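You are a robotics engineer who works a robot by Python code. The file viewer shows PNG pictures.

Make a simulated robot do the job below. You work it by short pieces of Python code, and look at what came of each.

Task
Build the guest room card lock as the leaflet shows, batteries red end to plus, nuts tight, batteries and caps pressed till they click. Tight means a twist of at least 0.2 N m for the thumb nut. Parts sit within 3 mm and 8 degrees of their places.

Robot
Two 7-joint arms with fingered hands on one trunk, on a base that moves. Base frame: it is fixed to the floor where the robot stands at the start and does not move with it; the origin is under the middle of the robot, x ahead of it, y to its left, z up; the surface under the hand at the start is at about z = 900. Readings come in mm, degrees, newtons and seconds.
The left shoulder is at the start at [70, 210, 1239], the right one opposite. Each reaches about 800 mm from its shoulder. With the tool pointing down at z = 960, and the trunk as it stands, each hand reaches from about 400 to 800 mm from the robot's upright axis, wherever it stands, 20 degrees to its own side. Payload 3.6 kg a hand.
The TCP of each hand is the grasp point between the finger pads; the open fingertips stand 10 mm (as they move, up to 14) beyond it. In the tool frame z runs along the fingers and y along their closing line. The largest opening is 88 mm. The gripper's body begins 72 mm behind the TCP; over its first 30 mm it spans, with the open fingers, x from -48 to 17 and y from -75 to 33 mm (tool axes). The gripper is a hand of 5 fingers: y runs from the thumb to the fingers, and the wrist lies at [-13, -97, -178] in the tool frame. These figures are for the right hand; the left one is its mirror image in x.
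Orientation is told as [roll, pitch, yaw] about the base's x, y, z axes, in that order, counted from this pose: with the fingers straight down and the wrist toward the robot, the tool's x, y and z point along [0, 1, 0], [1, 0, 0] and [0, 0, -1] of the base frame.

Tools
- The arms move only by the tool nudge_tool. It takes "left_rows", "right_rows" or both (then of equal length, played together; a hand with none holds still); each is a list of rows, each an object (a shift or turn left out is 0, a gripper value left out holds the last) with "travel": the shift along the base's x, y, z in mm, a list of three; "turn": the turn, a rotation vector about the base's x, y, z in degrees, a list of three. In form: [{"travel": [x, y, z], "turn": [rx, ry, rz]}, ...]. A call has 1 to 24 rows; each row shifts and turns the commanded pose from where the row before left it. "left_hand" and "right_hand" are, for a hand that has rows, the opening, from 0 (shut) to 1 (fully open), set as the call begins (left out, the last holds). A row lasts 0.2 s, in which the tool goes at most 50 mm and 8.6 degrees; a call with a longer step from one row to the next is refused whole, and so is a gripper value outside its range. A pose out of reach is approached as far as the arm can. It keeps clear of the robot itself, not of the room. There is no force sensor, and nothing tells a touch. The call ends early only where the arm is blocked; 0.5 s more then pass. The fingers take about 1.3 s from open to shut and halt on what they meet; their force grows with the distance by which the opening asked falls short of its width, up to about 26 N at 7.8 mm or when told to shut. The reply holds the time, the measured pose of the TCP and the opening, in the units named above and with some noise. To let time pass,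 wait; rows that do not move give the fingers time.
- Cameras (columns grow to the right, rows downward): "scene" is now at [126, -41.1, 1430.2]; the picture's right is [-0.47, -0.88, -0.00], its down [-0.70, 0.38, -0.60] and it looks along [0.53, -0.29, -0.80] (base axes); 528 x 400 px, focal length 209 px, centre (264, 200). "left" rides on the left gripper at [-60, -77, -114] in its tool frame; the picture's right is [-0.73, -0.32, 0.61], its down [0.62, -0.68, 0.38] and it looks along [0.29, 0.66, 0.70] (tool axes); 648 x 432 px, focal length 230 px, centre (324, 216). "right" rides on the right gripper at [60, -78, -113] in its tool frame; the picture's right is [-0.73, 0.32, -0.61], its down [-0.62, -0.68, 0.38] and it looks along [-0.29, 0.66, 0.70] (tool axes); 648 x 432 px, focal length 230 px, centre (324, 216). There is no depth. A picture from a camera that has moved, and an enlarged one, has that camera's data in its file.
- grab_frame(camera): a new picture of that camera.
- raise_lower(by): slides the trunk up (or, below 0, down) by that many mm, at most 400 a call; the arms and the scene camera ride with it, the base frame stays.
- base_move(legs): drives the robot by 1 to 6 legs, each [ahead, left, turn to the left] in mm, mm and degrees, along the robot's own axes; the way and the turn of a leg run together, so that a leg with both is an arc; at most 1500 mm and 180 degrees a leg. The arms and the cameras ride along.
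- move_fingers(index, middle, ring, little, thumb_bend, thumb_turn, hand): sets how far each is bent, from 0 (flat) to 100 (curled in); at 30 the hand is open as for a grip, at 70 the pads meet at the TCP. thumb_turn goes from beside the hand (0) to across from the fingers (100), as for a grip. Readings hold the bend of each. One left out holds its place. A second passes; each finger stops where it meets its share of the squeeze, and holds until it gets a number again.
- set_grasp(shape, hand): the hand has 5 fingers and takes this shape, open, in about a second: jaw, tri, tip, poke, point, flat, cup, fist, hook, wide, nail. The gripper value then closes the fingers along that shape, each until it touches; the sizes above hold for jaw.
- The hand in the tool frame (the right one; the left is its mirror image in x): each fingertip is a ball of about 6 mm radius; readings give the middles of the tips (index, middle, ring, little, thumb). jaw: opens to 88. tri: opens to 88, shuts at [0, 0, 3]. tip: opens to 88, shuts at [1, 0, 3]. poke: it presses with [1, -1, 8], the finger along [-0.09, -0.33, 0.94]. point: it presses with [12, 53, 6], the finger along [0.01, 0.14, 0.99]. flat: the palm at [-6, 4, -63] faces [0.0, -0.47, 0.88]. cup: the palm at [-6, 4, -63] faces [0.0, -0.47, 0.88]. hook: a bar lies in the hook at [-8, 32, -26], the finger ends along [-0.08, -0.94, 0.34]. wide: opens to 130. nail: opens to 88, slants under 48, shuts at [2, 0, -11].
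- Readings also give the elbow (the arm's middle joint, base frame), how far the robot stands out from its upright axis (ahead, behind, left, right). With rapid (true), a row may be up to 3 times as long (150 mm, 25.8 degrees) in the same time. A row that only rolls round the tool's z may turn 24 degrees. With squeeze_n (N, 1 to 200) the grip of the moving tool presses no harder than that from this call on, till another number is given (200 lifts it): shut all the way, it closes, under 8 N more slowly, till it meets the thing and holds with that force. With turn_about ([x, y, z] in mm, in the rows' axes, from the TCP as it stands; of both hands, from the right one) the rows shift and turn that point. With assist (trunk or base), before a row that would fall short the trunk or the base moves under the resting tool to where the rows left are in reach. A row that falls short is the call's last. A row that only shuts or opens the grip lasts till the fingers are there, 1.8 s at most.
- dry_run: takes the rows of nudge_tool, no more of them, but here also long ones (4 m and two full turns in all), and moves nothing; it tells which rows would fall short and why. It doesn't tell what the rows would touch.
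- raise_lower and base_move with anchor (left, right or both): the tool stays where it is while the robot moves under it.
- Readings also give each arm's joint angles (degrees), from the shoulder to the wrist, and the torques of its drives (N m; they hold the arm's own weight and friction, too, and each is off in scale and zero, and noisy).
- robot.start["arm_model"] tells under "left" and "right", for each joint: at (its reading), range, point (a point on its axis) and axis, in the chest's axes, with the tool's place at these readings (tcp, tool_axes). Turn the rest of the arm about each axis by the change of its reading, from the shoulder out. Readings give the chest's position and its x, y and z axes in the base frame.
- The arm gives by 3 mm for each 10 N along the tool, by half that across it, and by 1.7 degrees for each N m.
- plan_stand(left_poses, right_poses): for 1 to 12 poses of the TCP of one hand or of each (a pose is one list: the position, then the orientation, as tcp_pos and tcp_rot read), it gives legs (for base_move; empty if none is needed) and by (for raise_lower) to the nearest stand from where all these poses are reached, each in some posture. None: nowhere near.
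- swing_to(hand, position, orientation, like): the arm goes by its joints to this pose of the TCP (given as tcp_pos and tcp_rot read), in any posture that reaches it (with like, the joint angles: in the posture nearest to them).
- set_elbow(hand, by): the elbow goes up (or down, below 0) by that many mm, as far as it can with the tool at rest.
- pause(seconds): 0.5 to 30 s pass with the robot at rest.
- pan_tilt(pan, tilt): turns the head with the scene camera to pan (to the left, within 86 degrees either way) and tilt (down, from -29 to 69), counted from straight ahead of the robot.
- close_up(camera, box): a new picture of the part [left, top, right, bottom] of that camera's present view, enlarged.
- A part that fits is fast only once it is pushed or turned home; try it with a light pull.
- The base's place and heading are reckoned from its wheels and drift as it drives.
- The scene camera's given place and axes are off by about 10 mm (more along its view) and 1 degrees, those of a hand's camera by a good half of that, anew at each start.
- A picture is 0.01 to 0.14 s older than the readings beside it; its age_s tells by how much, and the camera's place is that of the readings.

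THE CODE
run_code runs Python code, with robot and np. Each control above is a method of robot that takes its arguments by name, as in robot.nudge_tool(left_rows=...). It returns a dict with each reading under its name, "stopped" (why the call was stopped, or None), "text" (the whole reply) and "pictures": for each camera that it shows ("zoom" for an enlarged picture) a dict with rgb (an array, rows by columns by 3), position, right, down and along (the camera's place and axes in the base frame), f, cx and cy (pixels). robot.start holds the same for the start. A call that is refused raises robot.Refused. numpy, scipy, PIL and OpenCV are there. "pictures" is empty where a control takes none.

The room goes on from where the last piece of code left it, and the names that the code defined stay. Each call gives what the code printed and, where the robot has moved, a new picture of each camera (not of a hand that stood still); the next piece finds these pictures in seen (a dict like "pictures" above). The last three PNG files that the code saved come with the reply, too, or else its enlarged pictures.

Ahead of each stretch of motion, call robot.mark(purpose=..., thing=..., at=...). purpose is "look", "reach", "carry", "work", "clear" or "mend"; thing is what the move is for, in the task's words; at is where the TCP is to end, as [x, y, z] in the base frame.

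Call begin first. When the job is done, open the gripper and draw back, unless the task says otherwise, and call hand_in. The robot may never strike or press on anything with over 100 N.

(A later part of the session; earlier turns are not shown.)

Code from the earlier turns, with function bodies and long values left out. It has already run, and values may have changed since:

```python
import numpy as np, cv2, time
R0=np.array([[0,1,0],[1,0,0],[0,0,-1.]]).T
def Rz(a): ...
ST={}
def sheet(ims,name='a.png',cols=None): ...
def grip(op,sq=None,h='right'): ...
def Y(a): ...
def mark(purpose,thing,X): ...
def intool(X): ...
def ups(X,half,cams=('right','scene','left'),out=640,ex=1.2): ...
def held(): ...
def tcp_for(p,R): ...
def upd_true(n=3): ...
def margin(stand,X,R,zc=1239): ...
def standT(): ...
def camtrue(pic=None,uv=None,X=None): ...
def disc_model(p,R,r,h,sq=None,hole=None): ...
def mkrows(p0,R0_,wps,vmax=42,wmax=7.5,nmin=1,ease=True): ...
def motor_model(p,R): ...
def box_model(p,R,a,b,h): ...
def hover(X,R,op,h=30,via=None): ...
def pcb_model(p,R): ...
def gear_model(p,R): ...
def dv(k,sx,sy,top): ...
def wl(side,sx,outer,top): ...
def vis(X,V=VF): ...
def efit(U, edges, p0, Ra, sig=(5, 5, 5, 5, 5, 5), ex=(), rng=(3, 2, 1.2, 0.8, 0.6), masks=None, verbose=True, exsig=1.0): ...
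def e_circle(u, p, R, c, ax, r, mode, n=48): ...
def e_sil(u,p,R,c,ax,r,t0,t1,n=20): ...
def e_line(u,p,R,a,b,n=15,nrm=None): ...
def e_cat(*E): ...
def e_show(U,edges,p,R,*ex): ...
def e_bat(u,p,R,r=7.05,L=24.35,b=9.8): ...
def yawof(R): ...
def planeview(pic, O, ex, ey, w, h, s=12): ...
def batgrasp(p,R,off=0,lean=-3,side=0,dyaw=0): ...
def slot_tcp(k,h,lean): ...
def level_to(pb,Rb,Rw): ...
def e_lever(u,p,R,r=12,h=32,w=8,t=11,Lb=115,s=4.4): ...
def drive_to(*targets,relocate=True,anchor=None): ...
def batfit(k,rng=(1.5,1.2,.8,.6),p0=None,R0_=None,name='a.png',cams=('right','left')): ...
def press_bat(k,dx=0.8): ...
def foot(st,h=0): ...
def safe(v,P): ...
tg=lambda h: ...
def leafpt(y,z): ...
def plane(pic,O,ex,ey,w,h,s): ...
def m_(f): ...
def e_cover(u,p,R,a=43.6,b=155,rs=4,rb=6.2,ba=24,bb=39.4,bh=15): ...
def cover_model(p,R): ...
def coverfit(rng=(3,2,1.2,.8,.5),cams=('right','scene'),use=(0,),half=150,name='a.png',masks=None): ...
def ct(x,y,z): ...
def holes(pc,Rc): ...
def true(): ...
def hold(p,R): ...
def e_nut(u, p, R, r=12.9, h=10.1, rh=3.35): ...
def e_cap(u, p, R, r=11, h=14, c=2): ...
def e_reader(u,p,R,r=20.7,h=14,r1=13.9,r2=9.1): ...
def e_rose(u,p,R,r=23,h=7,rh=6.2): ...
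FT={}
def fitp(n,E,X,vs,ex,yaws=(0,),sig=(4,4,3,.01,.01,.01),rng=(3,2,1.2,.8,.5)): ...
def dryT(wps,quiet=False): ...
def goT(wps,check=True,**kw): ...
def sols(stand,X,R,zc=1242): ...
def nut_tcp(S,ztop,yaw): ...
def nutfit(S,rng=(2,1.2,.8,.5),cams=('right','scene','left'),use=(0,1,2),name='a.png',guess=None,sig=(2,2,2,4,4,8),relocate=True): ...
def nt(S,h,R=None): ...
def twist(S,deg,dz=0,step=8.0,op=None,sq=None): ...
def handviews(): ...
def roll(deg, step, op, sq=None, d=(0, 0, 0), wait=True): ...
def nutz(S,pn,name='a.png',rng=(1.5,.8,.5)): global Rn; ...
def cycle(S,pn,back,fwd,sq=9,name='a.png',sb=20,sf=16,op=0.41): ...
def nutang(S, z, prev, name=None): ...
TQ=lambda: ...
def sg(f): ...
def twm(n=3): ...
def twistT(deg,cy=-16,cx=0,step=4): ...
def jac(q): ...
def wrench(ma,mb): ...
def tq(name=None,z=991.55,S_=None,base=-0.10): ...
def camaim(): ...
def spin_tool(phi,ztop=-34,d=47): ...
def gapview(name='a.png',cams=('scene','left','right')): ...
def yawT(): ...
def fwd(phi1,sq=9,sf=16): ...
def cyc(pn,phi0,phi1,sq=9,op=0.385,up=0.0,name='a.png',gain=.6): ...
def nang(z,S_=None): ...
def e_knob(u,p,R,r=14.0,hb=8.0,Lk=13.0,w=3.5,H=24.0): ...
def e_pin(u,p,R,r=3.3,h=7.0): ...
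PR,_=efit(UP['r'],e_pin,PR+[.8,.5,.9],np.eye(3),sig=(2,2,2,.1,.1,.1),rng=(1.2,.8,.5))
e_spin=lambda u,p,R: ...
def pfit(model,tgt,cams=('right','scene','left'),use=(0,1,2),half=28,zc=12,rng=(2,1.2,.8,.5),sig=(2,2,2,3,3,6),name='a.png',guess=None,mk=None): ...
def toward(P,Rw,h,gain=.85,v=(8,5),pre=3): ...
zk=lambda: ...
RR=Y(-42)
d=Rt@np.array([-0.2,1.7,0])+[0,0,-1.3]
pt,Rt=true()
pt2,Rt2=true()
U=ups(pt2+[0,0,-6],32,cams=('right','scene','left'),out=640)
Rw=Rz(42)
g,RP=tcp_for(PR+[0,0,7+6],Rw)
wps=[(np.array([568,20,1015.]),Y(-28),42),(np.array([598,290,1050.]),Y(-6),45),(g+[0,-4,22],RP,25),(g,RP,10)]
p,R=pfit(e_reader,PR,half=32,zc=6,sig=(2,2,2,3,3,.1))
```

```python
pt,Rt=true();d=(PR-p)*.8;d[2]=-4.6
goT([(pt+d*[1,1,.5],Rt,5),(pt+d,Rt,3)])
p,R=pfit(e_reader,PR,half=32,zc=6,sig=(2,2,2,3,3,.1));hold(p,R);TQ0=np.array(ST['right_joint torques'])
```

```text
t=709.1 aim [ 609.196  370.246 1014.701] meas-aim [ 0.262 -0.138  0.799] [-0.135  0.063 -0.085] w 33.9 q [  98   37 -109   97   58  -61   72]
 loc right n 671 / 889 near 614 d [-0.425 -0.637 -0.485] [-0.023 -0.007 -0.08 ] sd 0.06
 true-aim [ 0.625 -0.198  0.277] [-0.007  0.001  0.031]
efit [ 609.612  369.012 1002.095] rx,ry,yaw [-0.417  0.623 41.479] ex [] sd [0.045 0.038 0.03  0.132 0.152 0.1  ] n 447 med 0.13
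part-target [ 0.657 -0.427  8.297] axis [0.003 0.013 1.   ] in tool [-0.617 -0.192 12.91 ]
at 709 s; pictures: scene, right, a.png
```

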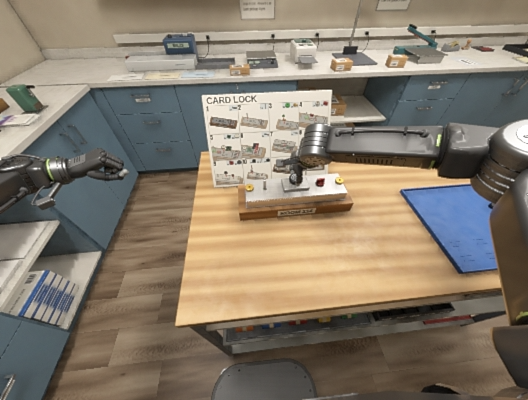

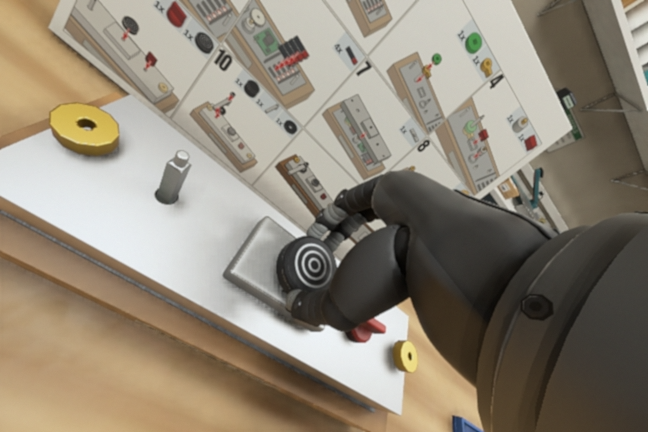

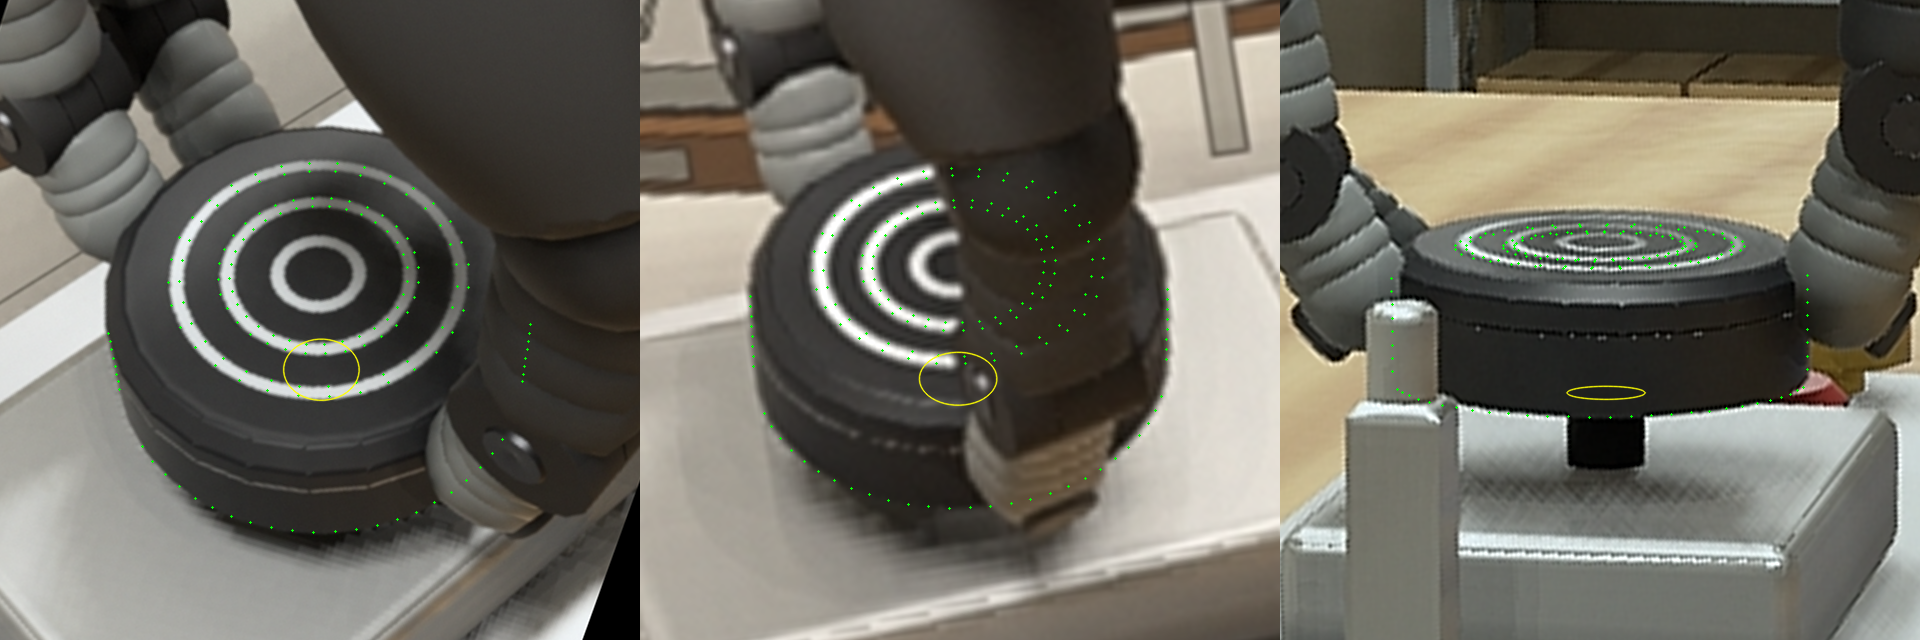

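```python
pt,Rt=true();d=(PR-p)*.85
goT([(pt+[d[0],d[1],-1.0],Rt,3),(pt+[d[0],d[1],-5.8],Rt,3)])
p,R=pfit(e_reader,PR,half=32,zc=6,sig=(2,2,2,3,3,.1),rng=(3,2,1.2,.8,.5));print(np.array(ST['right_joint torques'])-TQ0)
```

```text
t=710.1 aim [ 609.263  370.411 1009.178] meas-aim [ 1.314 -1.076 -1.678] [-0.128  0.062 -0.115] w 34.1 q [  97   37 -109   97   57  -60   73]
 loc right n 652 / 877 near 617 d [-0.357 -0.524  0.759] [-0.012 -0.05   0.002] sd 0.07
 true-aim [-0.181 -0.438 -0.613] [-0.008  0.047 -0.024]
efit [609.692 369.318 994.213] rx,ry,yaw [ 2.942 -1.933 41.397] ex [] sd [0.053 0.045 0.031 0.144 0.167 0.1  ] n 427 med 0.18
part-target [ 0.738 -0.121  0.415] axis [ 0.009 -0.061  0.998] in tool [-0.179  0.638 14.364]
[ 0.12 -0.4  -0.01  0.15 -0.01 -0.11  0.01]
at 710 s; pictures: scene, right, a.png
```

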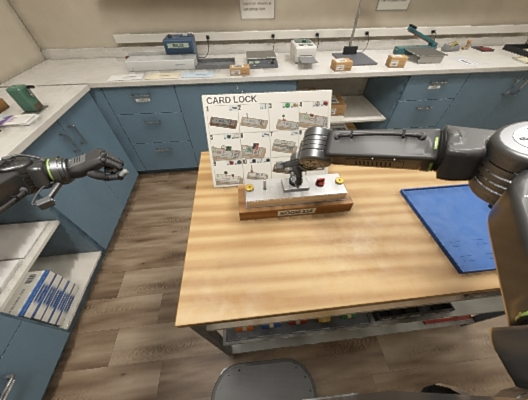

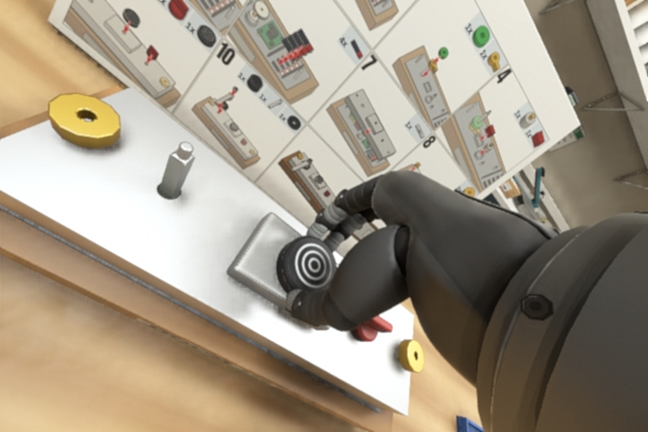

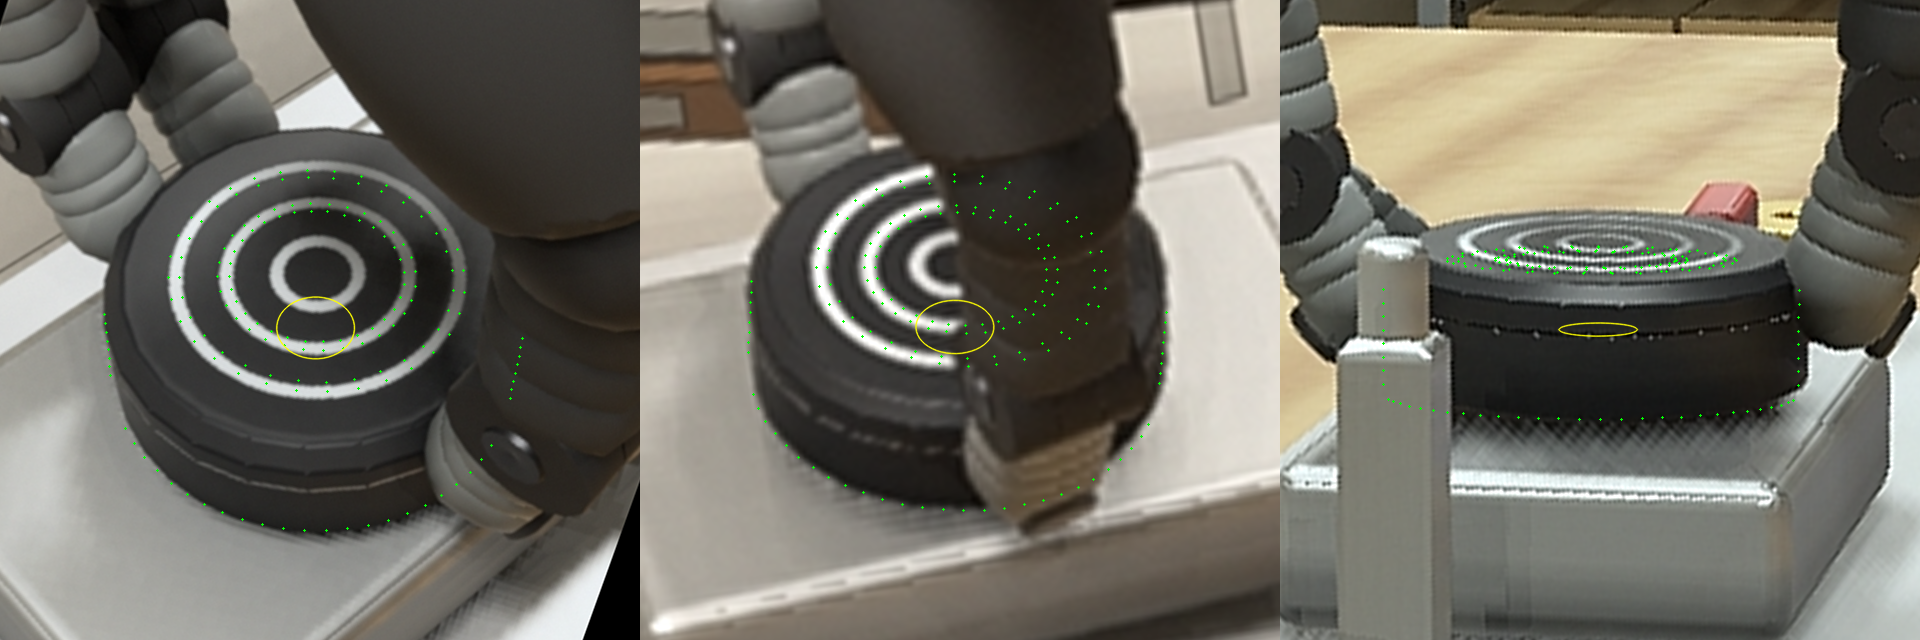

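```python
mark('work','reader cap: press home',true()[0]-[0,0,3])
pt,Rt=true()
goT([(pt+[0,.4,-2.5],Rt,3),(pt+[0,.4,-7.0],Rt,2.5)])
p,R=pfit(e_reader,PR,half=32,zc=6,sig=(1,1,1,1,1,.1),rng=(1.0,.7,.5),guess=(PR+[0,0,.3],Rz(41.4)));print(np.array(ST['right_joint torques'])-TQ0,ST['right_fingertips'],true()[0])
```

```text
t=711.3 aim [ 609.081  370.373 1001.565] meas-aim [ 0.721 -0.038  2.935] [-0.022 -0.086  0.209] w 34.3 q [  97   37 -109   97   56  -60   73]
 loc right n 624 / 860 near 601 d [ 0.673 -1.136  1.136] [-0.017 -0.016 -0.138] sd 0.07
 true-aim [-0.035  0.29   2.949] [-0.04  -0.094  0.12 ]
efit [608.84  369.378 993.912] rx,ry,yaw [ 0.236  0.215 41.4  ] ex [] sd [0.05  0.041 0.029 0.13  0.154 0.1  ] n 439 med 0.14
part-target [-0.115 -0.061  0.114] axis [ 0.006 -0.001  1.   ] in tool [-0.931 -0.199 10.639]
[-2.94 -2.75 -0.89  1.23  0.67  0.3  -0.01] [[8.7, 23.1, 2.4], [-7.1, 23.4, 2.4], [-21.3, -4.7, -55.1], [-31.8, -4.8, -58.5], [-0.2, -25.1, 1.3]] [ 609.046  370.664 1004.514]
at 711 s; pictures: scene, right, a.png
```

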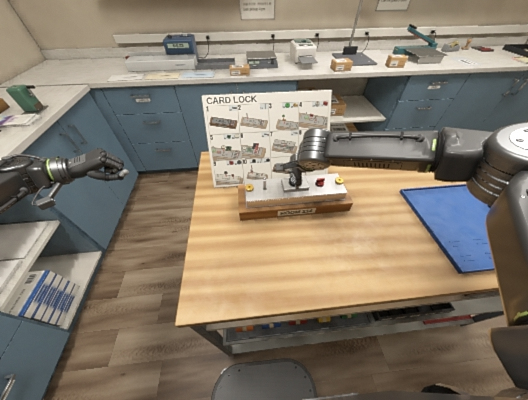

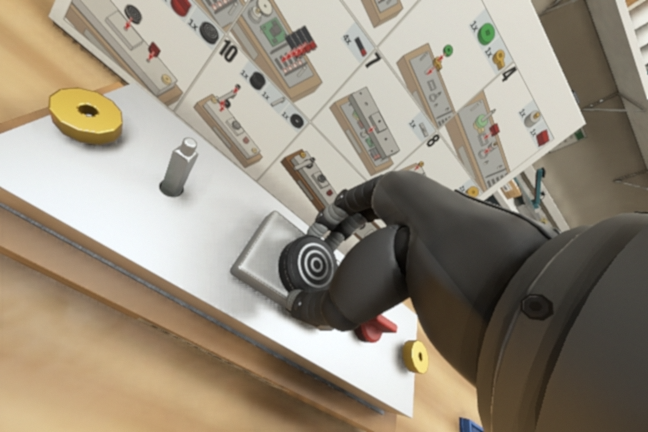

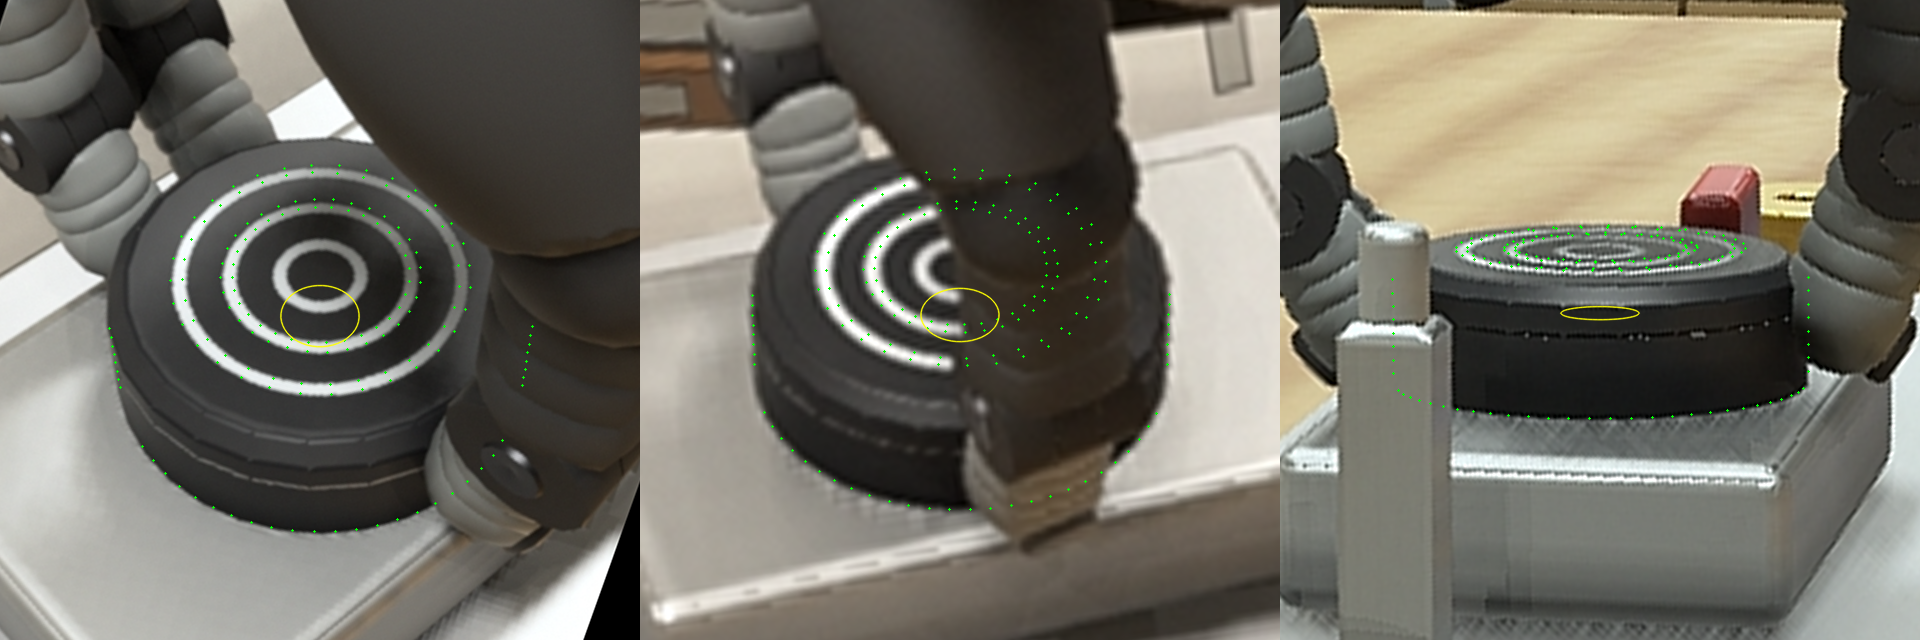

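```python
pt,Rt=true();mark('work','reader cap: light pull',pt+[0,0,2])
goT([(pt+[0,0,6.3],Rt,4)])
p,R=pfit(e_reader,PR,half=32,zc=6,sig=(1,1,1,1,1,.1),rng=(1.0,.7,.5),guess=(PR+[0,0,.3],Rz(41.4)));print(np.array(ST['right_joint torques'])-TQ0,ST['right_fingertips'],true()[0])
```

```text
t=712.3 aim [ 609.046  370.664 1010.814] meas-aim [ 0.671 -0.994 -5.314] [0.019 0.208 0.389] w 34.0 q [  97   37 -109   97   56  -60   72]
 loc right n 647 / 869 near 615 d [ 0.007 -0.969  0.466] [ 0.002 -0.069  0.057] sd 0.07
 true-aim [-0.031 -0.427 -4.268] [0.003 0.143 0.379]
efit [608.971 369.365 993.995] rx,ry,yaw [-0.065 -0.002 41.4  ] ex [] sd [0.052 0.041 0.029 0.132 0.154 0.1  ] n 430 med 0.14
part-target [ 0.016 -0.074  0.197] axis [-0.001  0.001  1.   ] in tool [-0.451 -0.015 12.573]
[ 3.67 -1.76  1.28  1.64  0.12  0.26  0.03] [[8.0, 22.0, 3.6], [-7.1, 22.3, 3.4], [-21.3, -4.7, -55.1], [-31.8, -4.8, -58.5], [-0.2, -25.1, 1.3]] [ 609.015  370.236 1006.546]
at 712 s; pictures: scene, a.png
```

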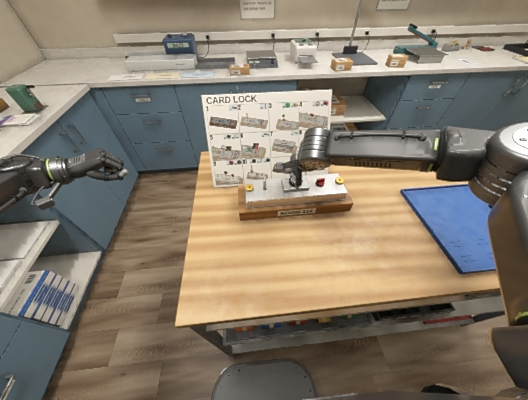

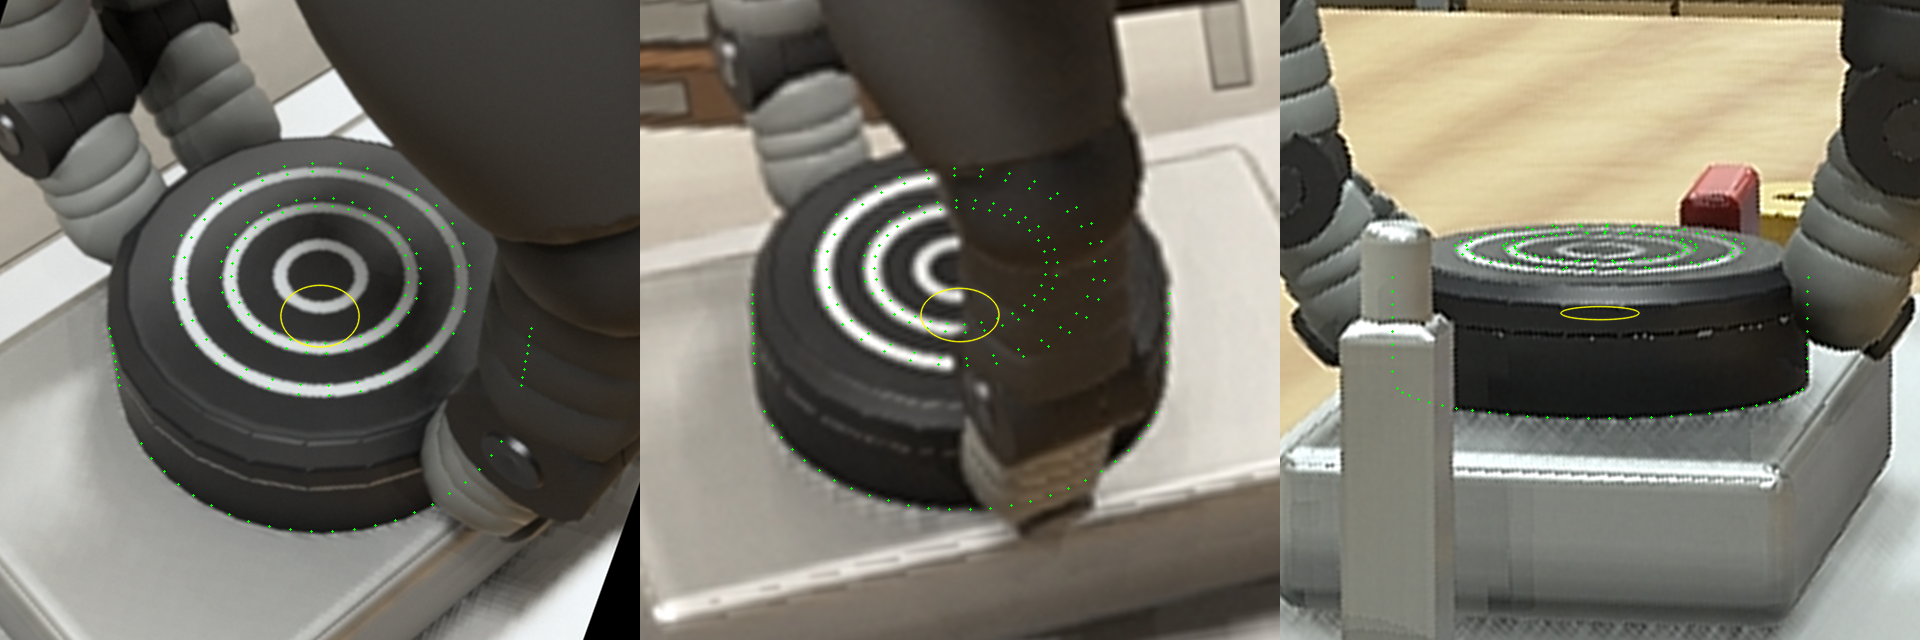

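```python
mark('clear','reader cap',true()[0]+[0,0,30])
grip(0.60);upd_true(2)
RO=np.array([563.25,-348.1,918]);LV=np.array([530,-470,934.]);CP=np.array([516.8,-283.2,920])
for sy in (380,340,300,260,200):
    print('stand',sy,'rose',[(yw,margin((10,sy,0),RO,Y(yw))[0]) for yw in (-60,-40,-20,0)],'cap',[(yw,margin((10,sy,0),CP,Y(yw))[0]) for yw in (-40,0)],'place',[(yw,margin((10,sy,0),np.array([608,464.5,1000]),Y(yw))[0]) for yw in (0,30,60,90)],'lever place',margin((10,sy,0),np.array([567,464.5,1020]),Y(90))[0])
for sy in (0,-50,-100,-150,-200,-250):
    print('lever pick',sy,[(yw,margin((10,sy,0),LV,Y(yw))[0]) for yw in (90,80,70)])
```

```text
grip w 53.2 tips [[7.9, 32.3, 4.3], [-6.5, 33.4, 3.9], [-20.7, -6.2, -49.3], [-31.1, -6.0, -53.6], [0.5, -32.7, 2.7]] err [-1.755 -2.02  -0.478]
 loc right n 727 / 926 near 719 d [ 0.492 -0.472  1.663] [-0.008 -0.037 -0.031] sd 0.11
 true-aim [-0.688  0.99   2.157] [ 0.004 -0.122  0.021]
stand 380 rose [(-60, -1), (-40, -1), (-20, -1), (0, -1)] cap [(-40, 45), (0, 25)] place [(0, 19), (30, 30), (60, 32), (90, 23)] lever place 29
stand 340 rose [(-60, -1), (-40, -1), (-20, -1), (0, -1)] cap [(-40, 43), (0, 42)] place [(0, 14), (30, 24), (60, 25), (90, 13)] lever place 25
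stand 300 rose [(-60, 35), (-40, 42), (-20, 32), (0, -1)] cap [(-40, 39), (0, 49)] place [(0, 7), (30, 16), (60, 16), (90, -1)] lever place 16
stand 260 rose [(-60, 32), (-40, 43), (-20, 48), (0, 37)] cap [(-40, 35), (0, 51)] place [(0, -1), (30, 6), (60, 5), (90, -1)] lever place 5
stand 200 rose [(-60, 26), (-40, 36), (-20, 46), (0, 48)] cap [(-40, 27), (0, 50)] place [(0, -1), (30, -1), (60, -1), (90, -1)] lever place -1
lever pick 0 [(90, -1), (80, 2), (70, 11)]
lever pick -50 [(90, 4), (80, 12), (70, 18)]
lever pick -100 [(90, 12), (80, 19), (70, 25)]
lever pick -150 [(90, 18), (80, 24), (70, 31)]
lever pick -200 [(90, 22), (80, 29), (70, 35)]
lever pick -250 [(90, 27), (80, 34), (70, 38)]
at 714 s; pictures: scene, right, 5366_zoom.png, 5367_zoom.png, 5368_zoom.png
```

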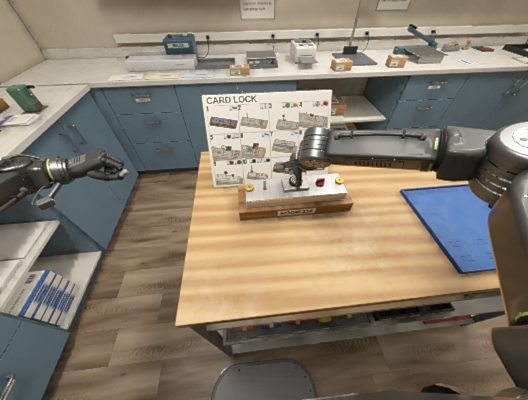

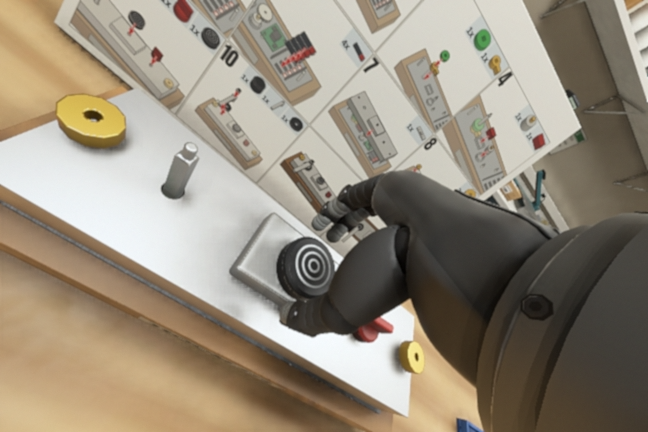

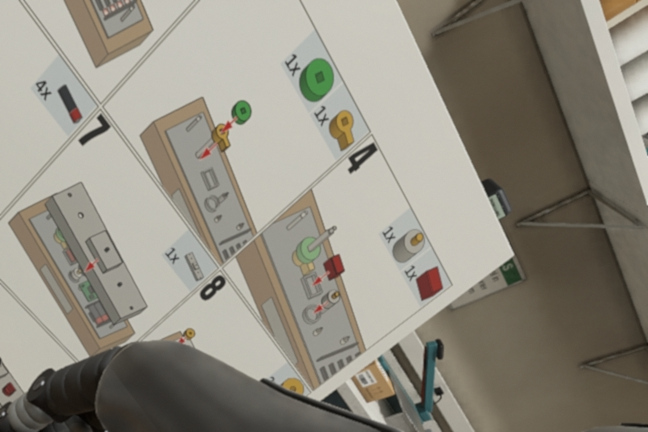

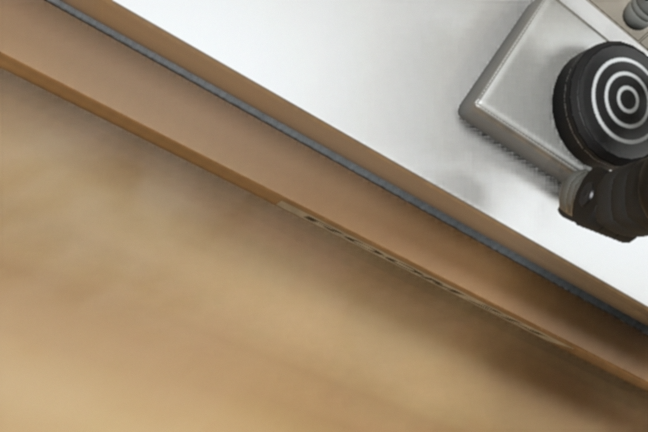

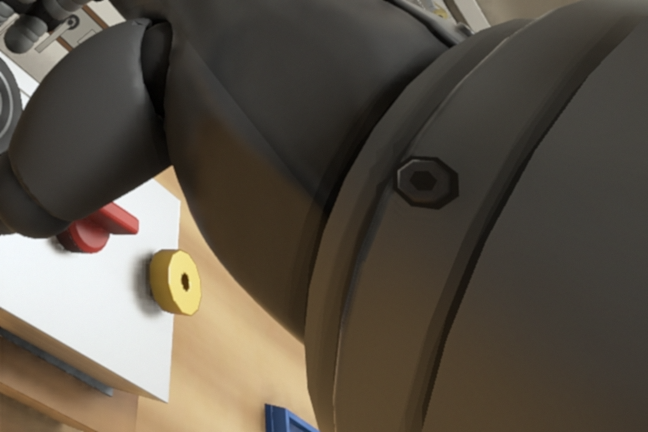

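```python
print(leafpt(450,950),leafpt(300,950))
U=ups(leafpt(470,945),62,cams=('right',),out=900)+ups(leafpt(360,945),62,cams=('right',),out=900)
sheet([u['rgb'] for u in U],'a.png',2)
```

```text
[726.25 450.   950.  ] [726.25 300.   950.  ]
at 714 s; pictures: a.png
```

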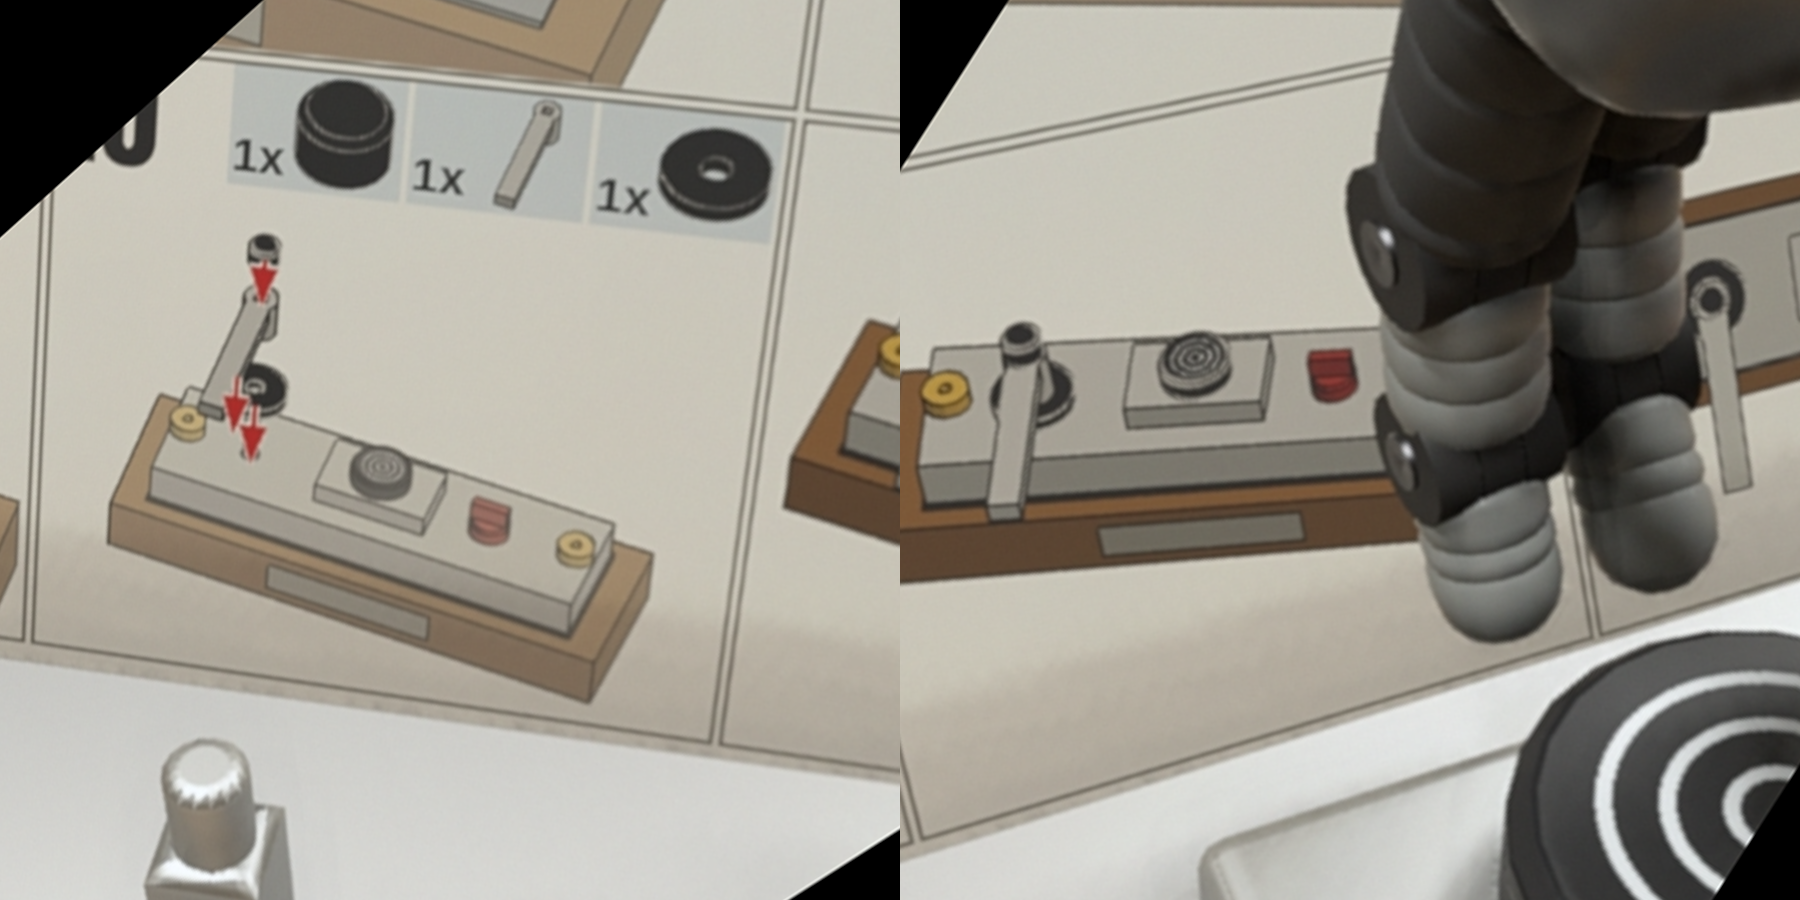

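```python
RO=np.array([563.25,-348.1,906.9]);RR=Y(-35);st=standT();dy=st[1]-298
mark('reach','rose',RO+[0,0,10])
pt,Rt=true()
wps=[(pt+[0,0,25],Rt,22),(pt+[-8,-60,45],Y(-3),40),(np.array([575,60,1025.]),Y(-22),48),(RO+[0,dy,70],RR,35)]
goT(wps,op=0.66)
drive_to((8,298,-0.5))
camtrue();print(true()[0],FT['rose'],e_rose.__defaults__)
U=ups(RO+[0,0,4],34,cams=('right','scene','left'),out=640)
p,R=efit(U[:1],e_rose,RO,np.eye(3),sig=(4,4,.05,.3,.3,.1),rng=(4,2.5,1.5,.8,.5))
sheet(e_show(U,e_rose,p,R),'a.png',3);print(p,intool(p))
```

```text
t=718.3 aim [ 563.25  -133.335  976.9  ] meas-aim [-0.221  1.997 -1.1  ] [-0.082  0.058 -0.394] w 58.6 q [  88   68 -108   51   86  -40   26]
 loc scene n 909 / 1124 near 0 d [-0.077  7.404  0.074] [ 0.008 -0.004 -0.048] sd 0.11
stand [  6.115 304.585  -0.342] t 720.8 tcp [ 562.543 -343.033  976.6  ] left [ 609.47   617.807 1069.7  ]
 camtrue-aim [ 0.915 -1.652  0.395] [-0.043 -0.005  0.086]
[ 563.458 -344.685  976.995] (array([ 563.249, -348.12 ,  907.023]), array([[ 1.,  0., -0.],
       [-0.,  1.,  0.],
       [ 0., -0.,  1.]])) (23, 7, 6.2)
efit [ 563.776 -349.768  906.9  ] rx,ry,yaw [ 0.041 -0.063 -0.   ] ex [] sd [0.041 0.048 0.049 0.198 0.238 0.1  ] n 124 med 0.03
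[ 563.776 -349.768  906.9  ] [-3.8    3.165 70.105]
at 721 s; pictures: scene, right, left, a.png
```

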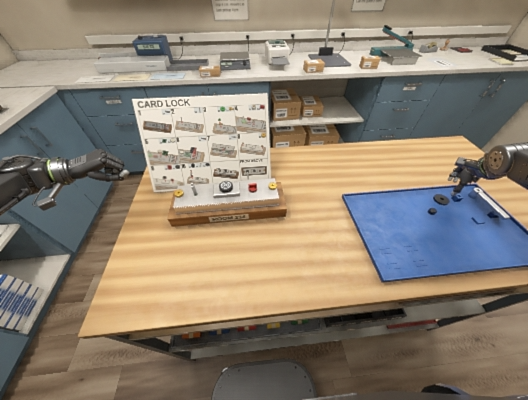

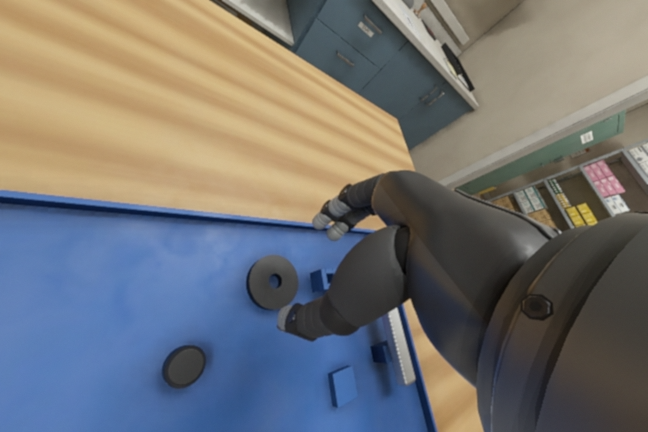

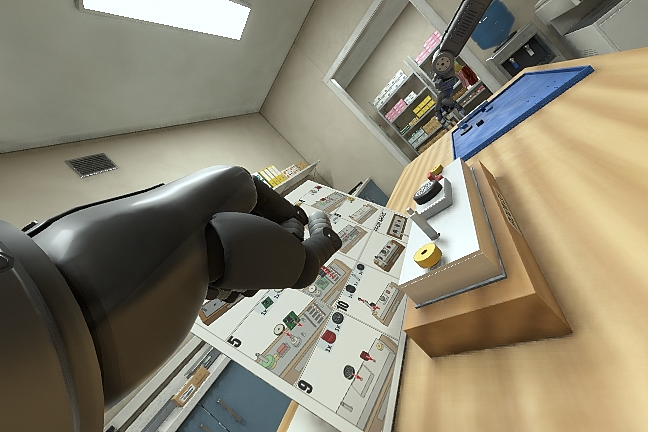

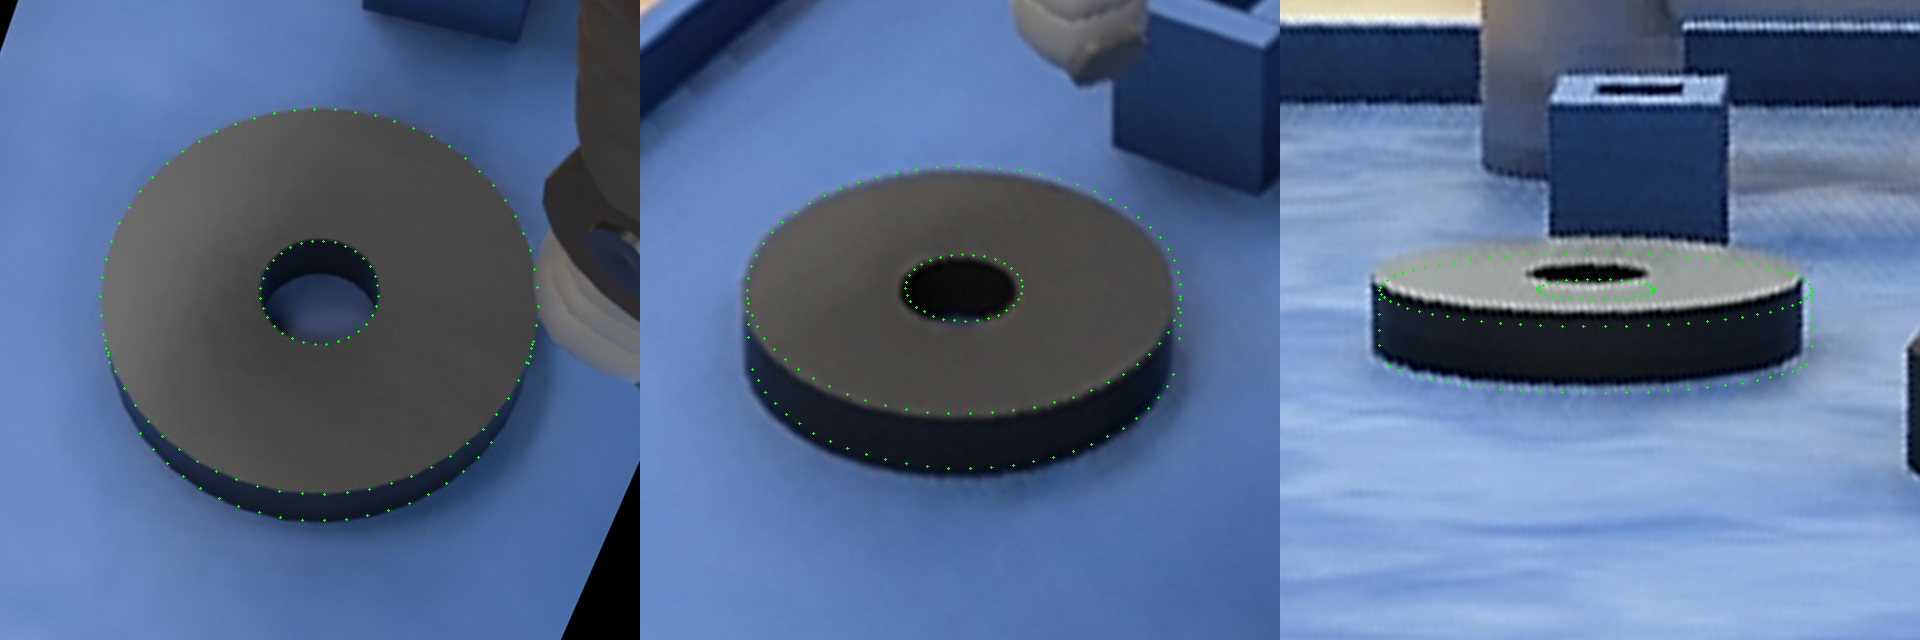

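```python
e_rose.__defaults__=(23,7.5,6.2)
RO=p.copy();g=RO+[0,0,13.0]-RR@np.array([-0.2,0,0])
goT([(g+[0,0,18],RR,25),(g,RR,9)],op=0.65)
camtrue();U=ups(RO+[0,0,4],40,cams=('right','scene','left'),out=640)
p,R=efit(U[:1],e_rose,RO,np.eye(3),sig=(4,4,1.0,.2,.2,.1),rng=(3,1.5,.8,.5))
sheet(e_show(U,e_rose,p,R),'a.png',3);print(p,intool(p),true()[0],ST['right_fingertips']);TQ0=np.array(ST['right_joint torques'])
```

```text
t=722.0 aim [ 563.891 -349.604  919.9  ] meas-aim [-0.888  1.011  0.6  ] [0.    0.    0.158] w 58.2 q [  78   63 -105   43   93  -33   20]
 camtrue-aim [-1.607  1.729 -0.683] [-0.023  0.075  0.182]
efit [ 563.559 -348.346  905.155] rx,ry,yaw [-0.124 -0.017  0.   ] ex [] sd [0.067 0.14  0.208 0.165 0.175 0.1  ] n 119 med 0.05
[ 563.559 -348.346  905.155] [ 0.357  1.328 14.06 ] [ 562.284 -347.875  919.217] [[7.1, 35.1, 3.8], [-7.2, 34.7, 3.8], [-21.2, -6.1, -47.3], [-30.0, -6.7, -52.1], [0.1, -34.7, 3.2]]
at 722 s; pictures: scene, right, a.png
```

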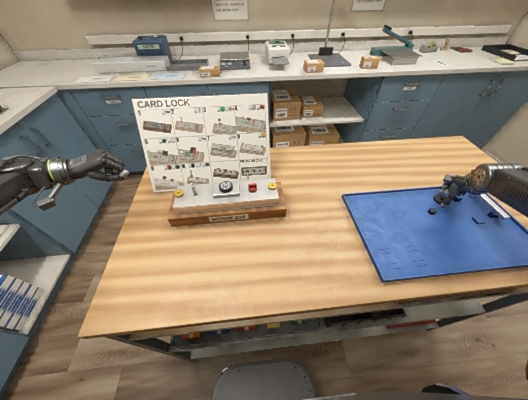

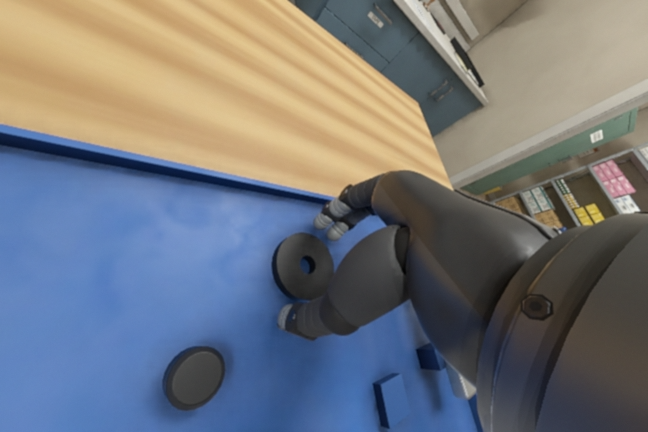

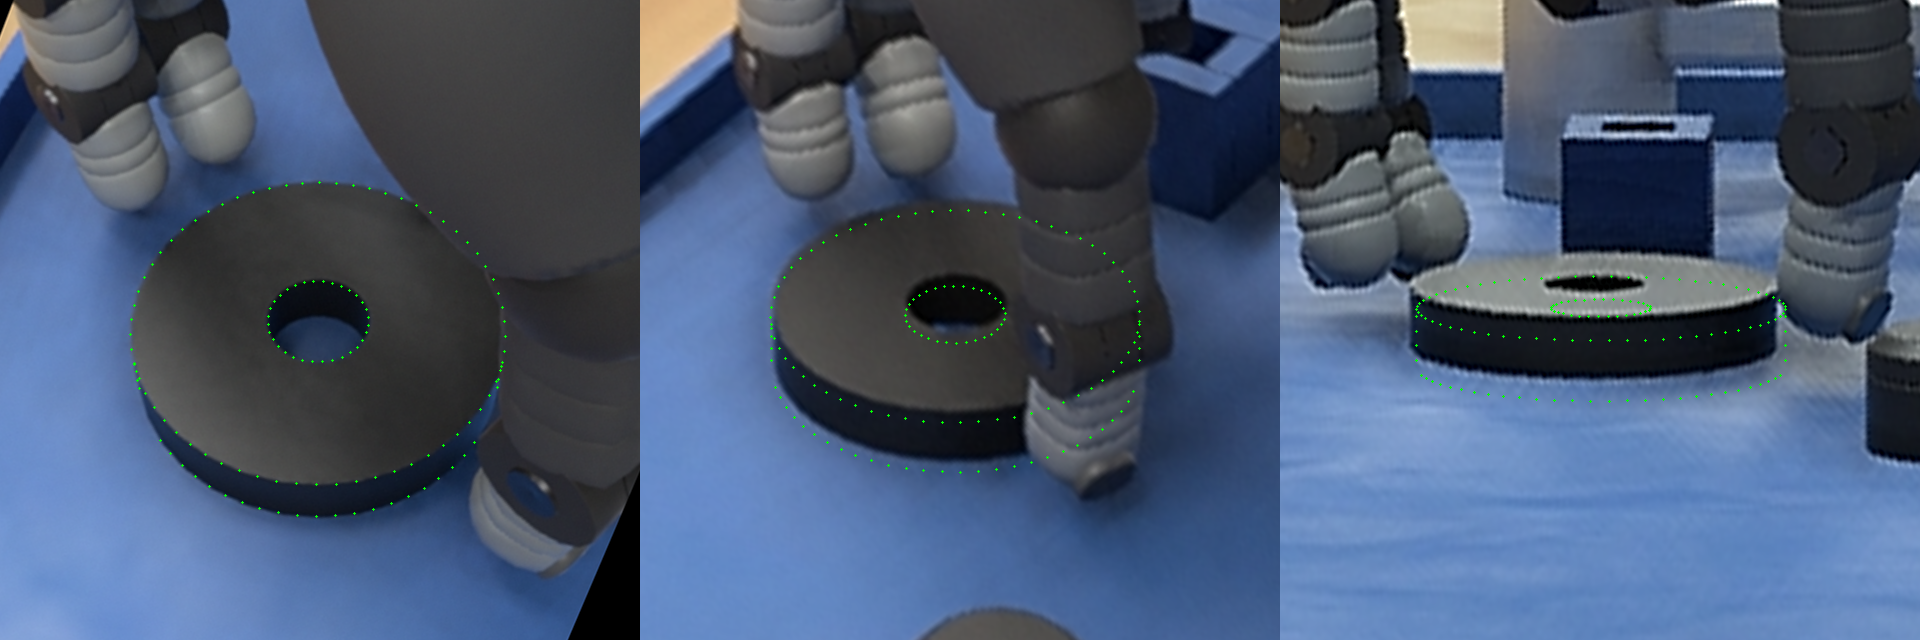

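```python
pt,Rt=true();d=Rt@np.array([0.5,1.0,0])+[0,0,-4.6]
goT([(pt+d,Rt,3)]);print(np.array(ST['right_joint torques'])-TQ0)
U=ups(RO+[0,0,4],40,cams=('left',),out=640);im0=U[0]['rgb']
camtrue();U=ups(RO+[0,0,4],40,cams=('right',),out=640)
p,R=efit(U[:1],e_rose,RO,np.eye(3),sig=(4,4,2.0,.2,.2,.1),rng=(3,1.5,.8,.5));print(intool(p))
sheet([im0]+e_show(U,e_rose,p,R),'a.png',2)
```

```text
t=722.9 aim [ 563.39  -348.036  914.616] meas-aim [-0.128 -0.996  0.684] [-0.173 -0.182 -0.025] w 57.8 q [  76   62 -104   40   95  -32   18]
[-1.2  -0.14 -0.15 -0.29  0.2  -0.24 -0.04]
 camtrue-aim [ 1.077 -1.146  2.302] [-0.129 -0.178 -0.07 ]
efit [ 563.629 -348.49   907.052] rx,ry,yaw [-0.101 -0.    -0.   ] ex [] sd [0.081 0.161 0.24  0.17  0.179 0.1  ] n 102 med 0.04
[ 0.099 -1.112  9.862]
at 723 s; pictures: scene, right, a.png
```

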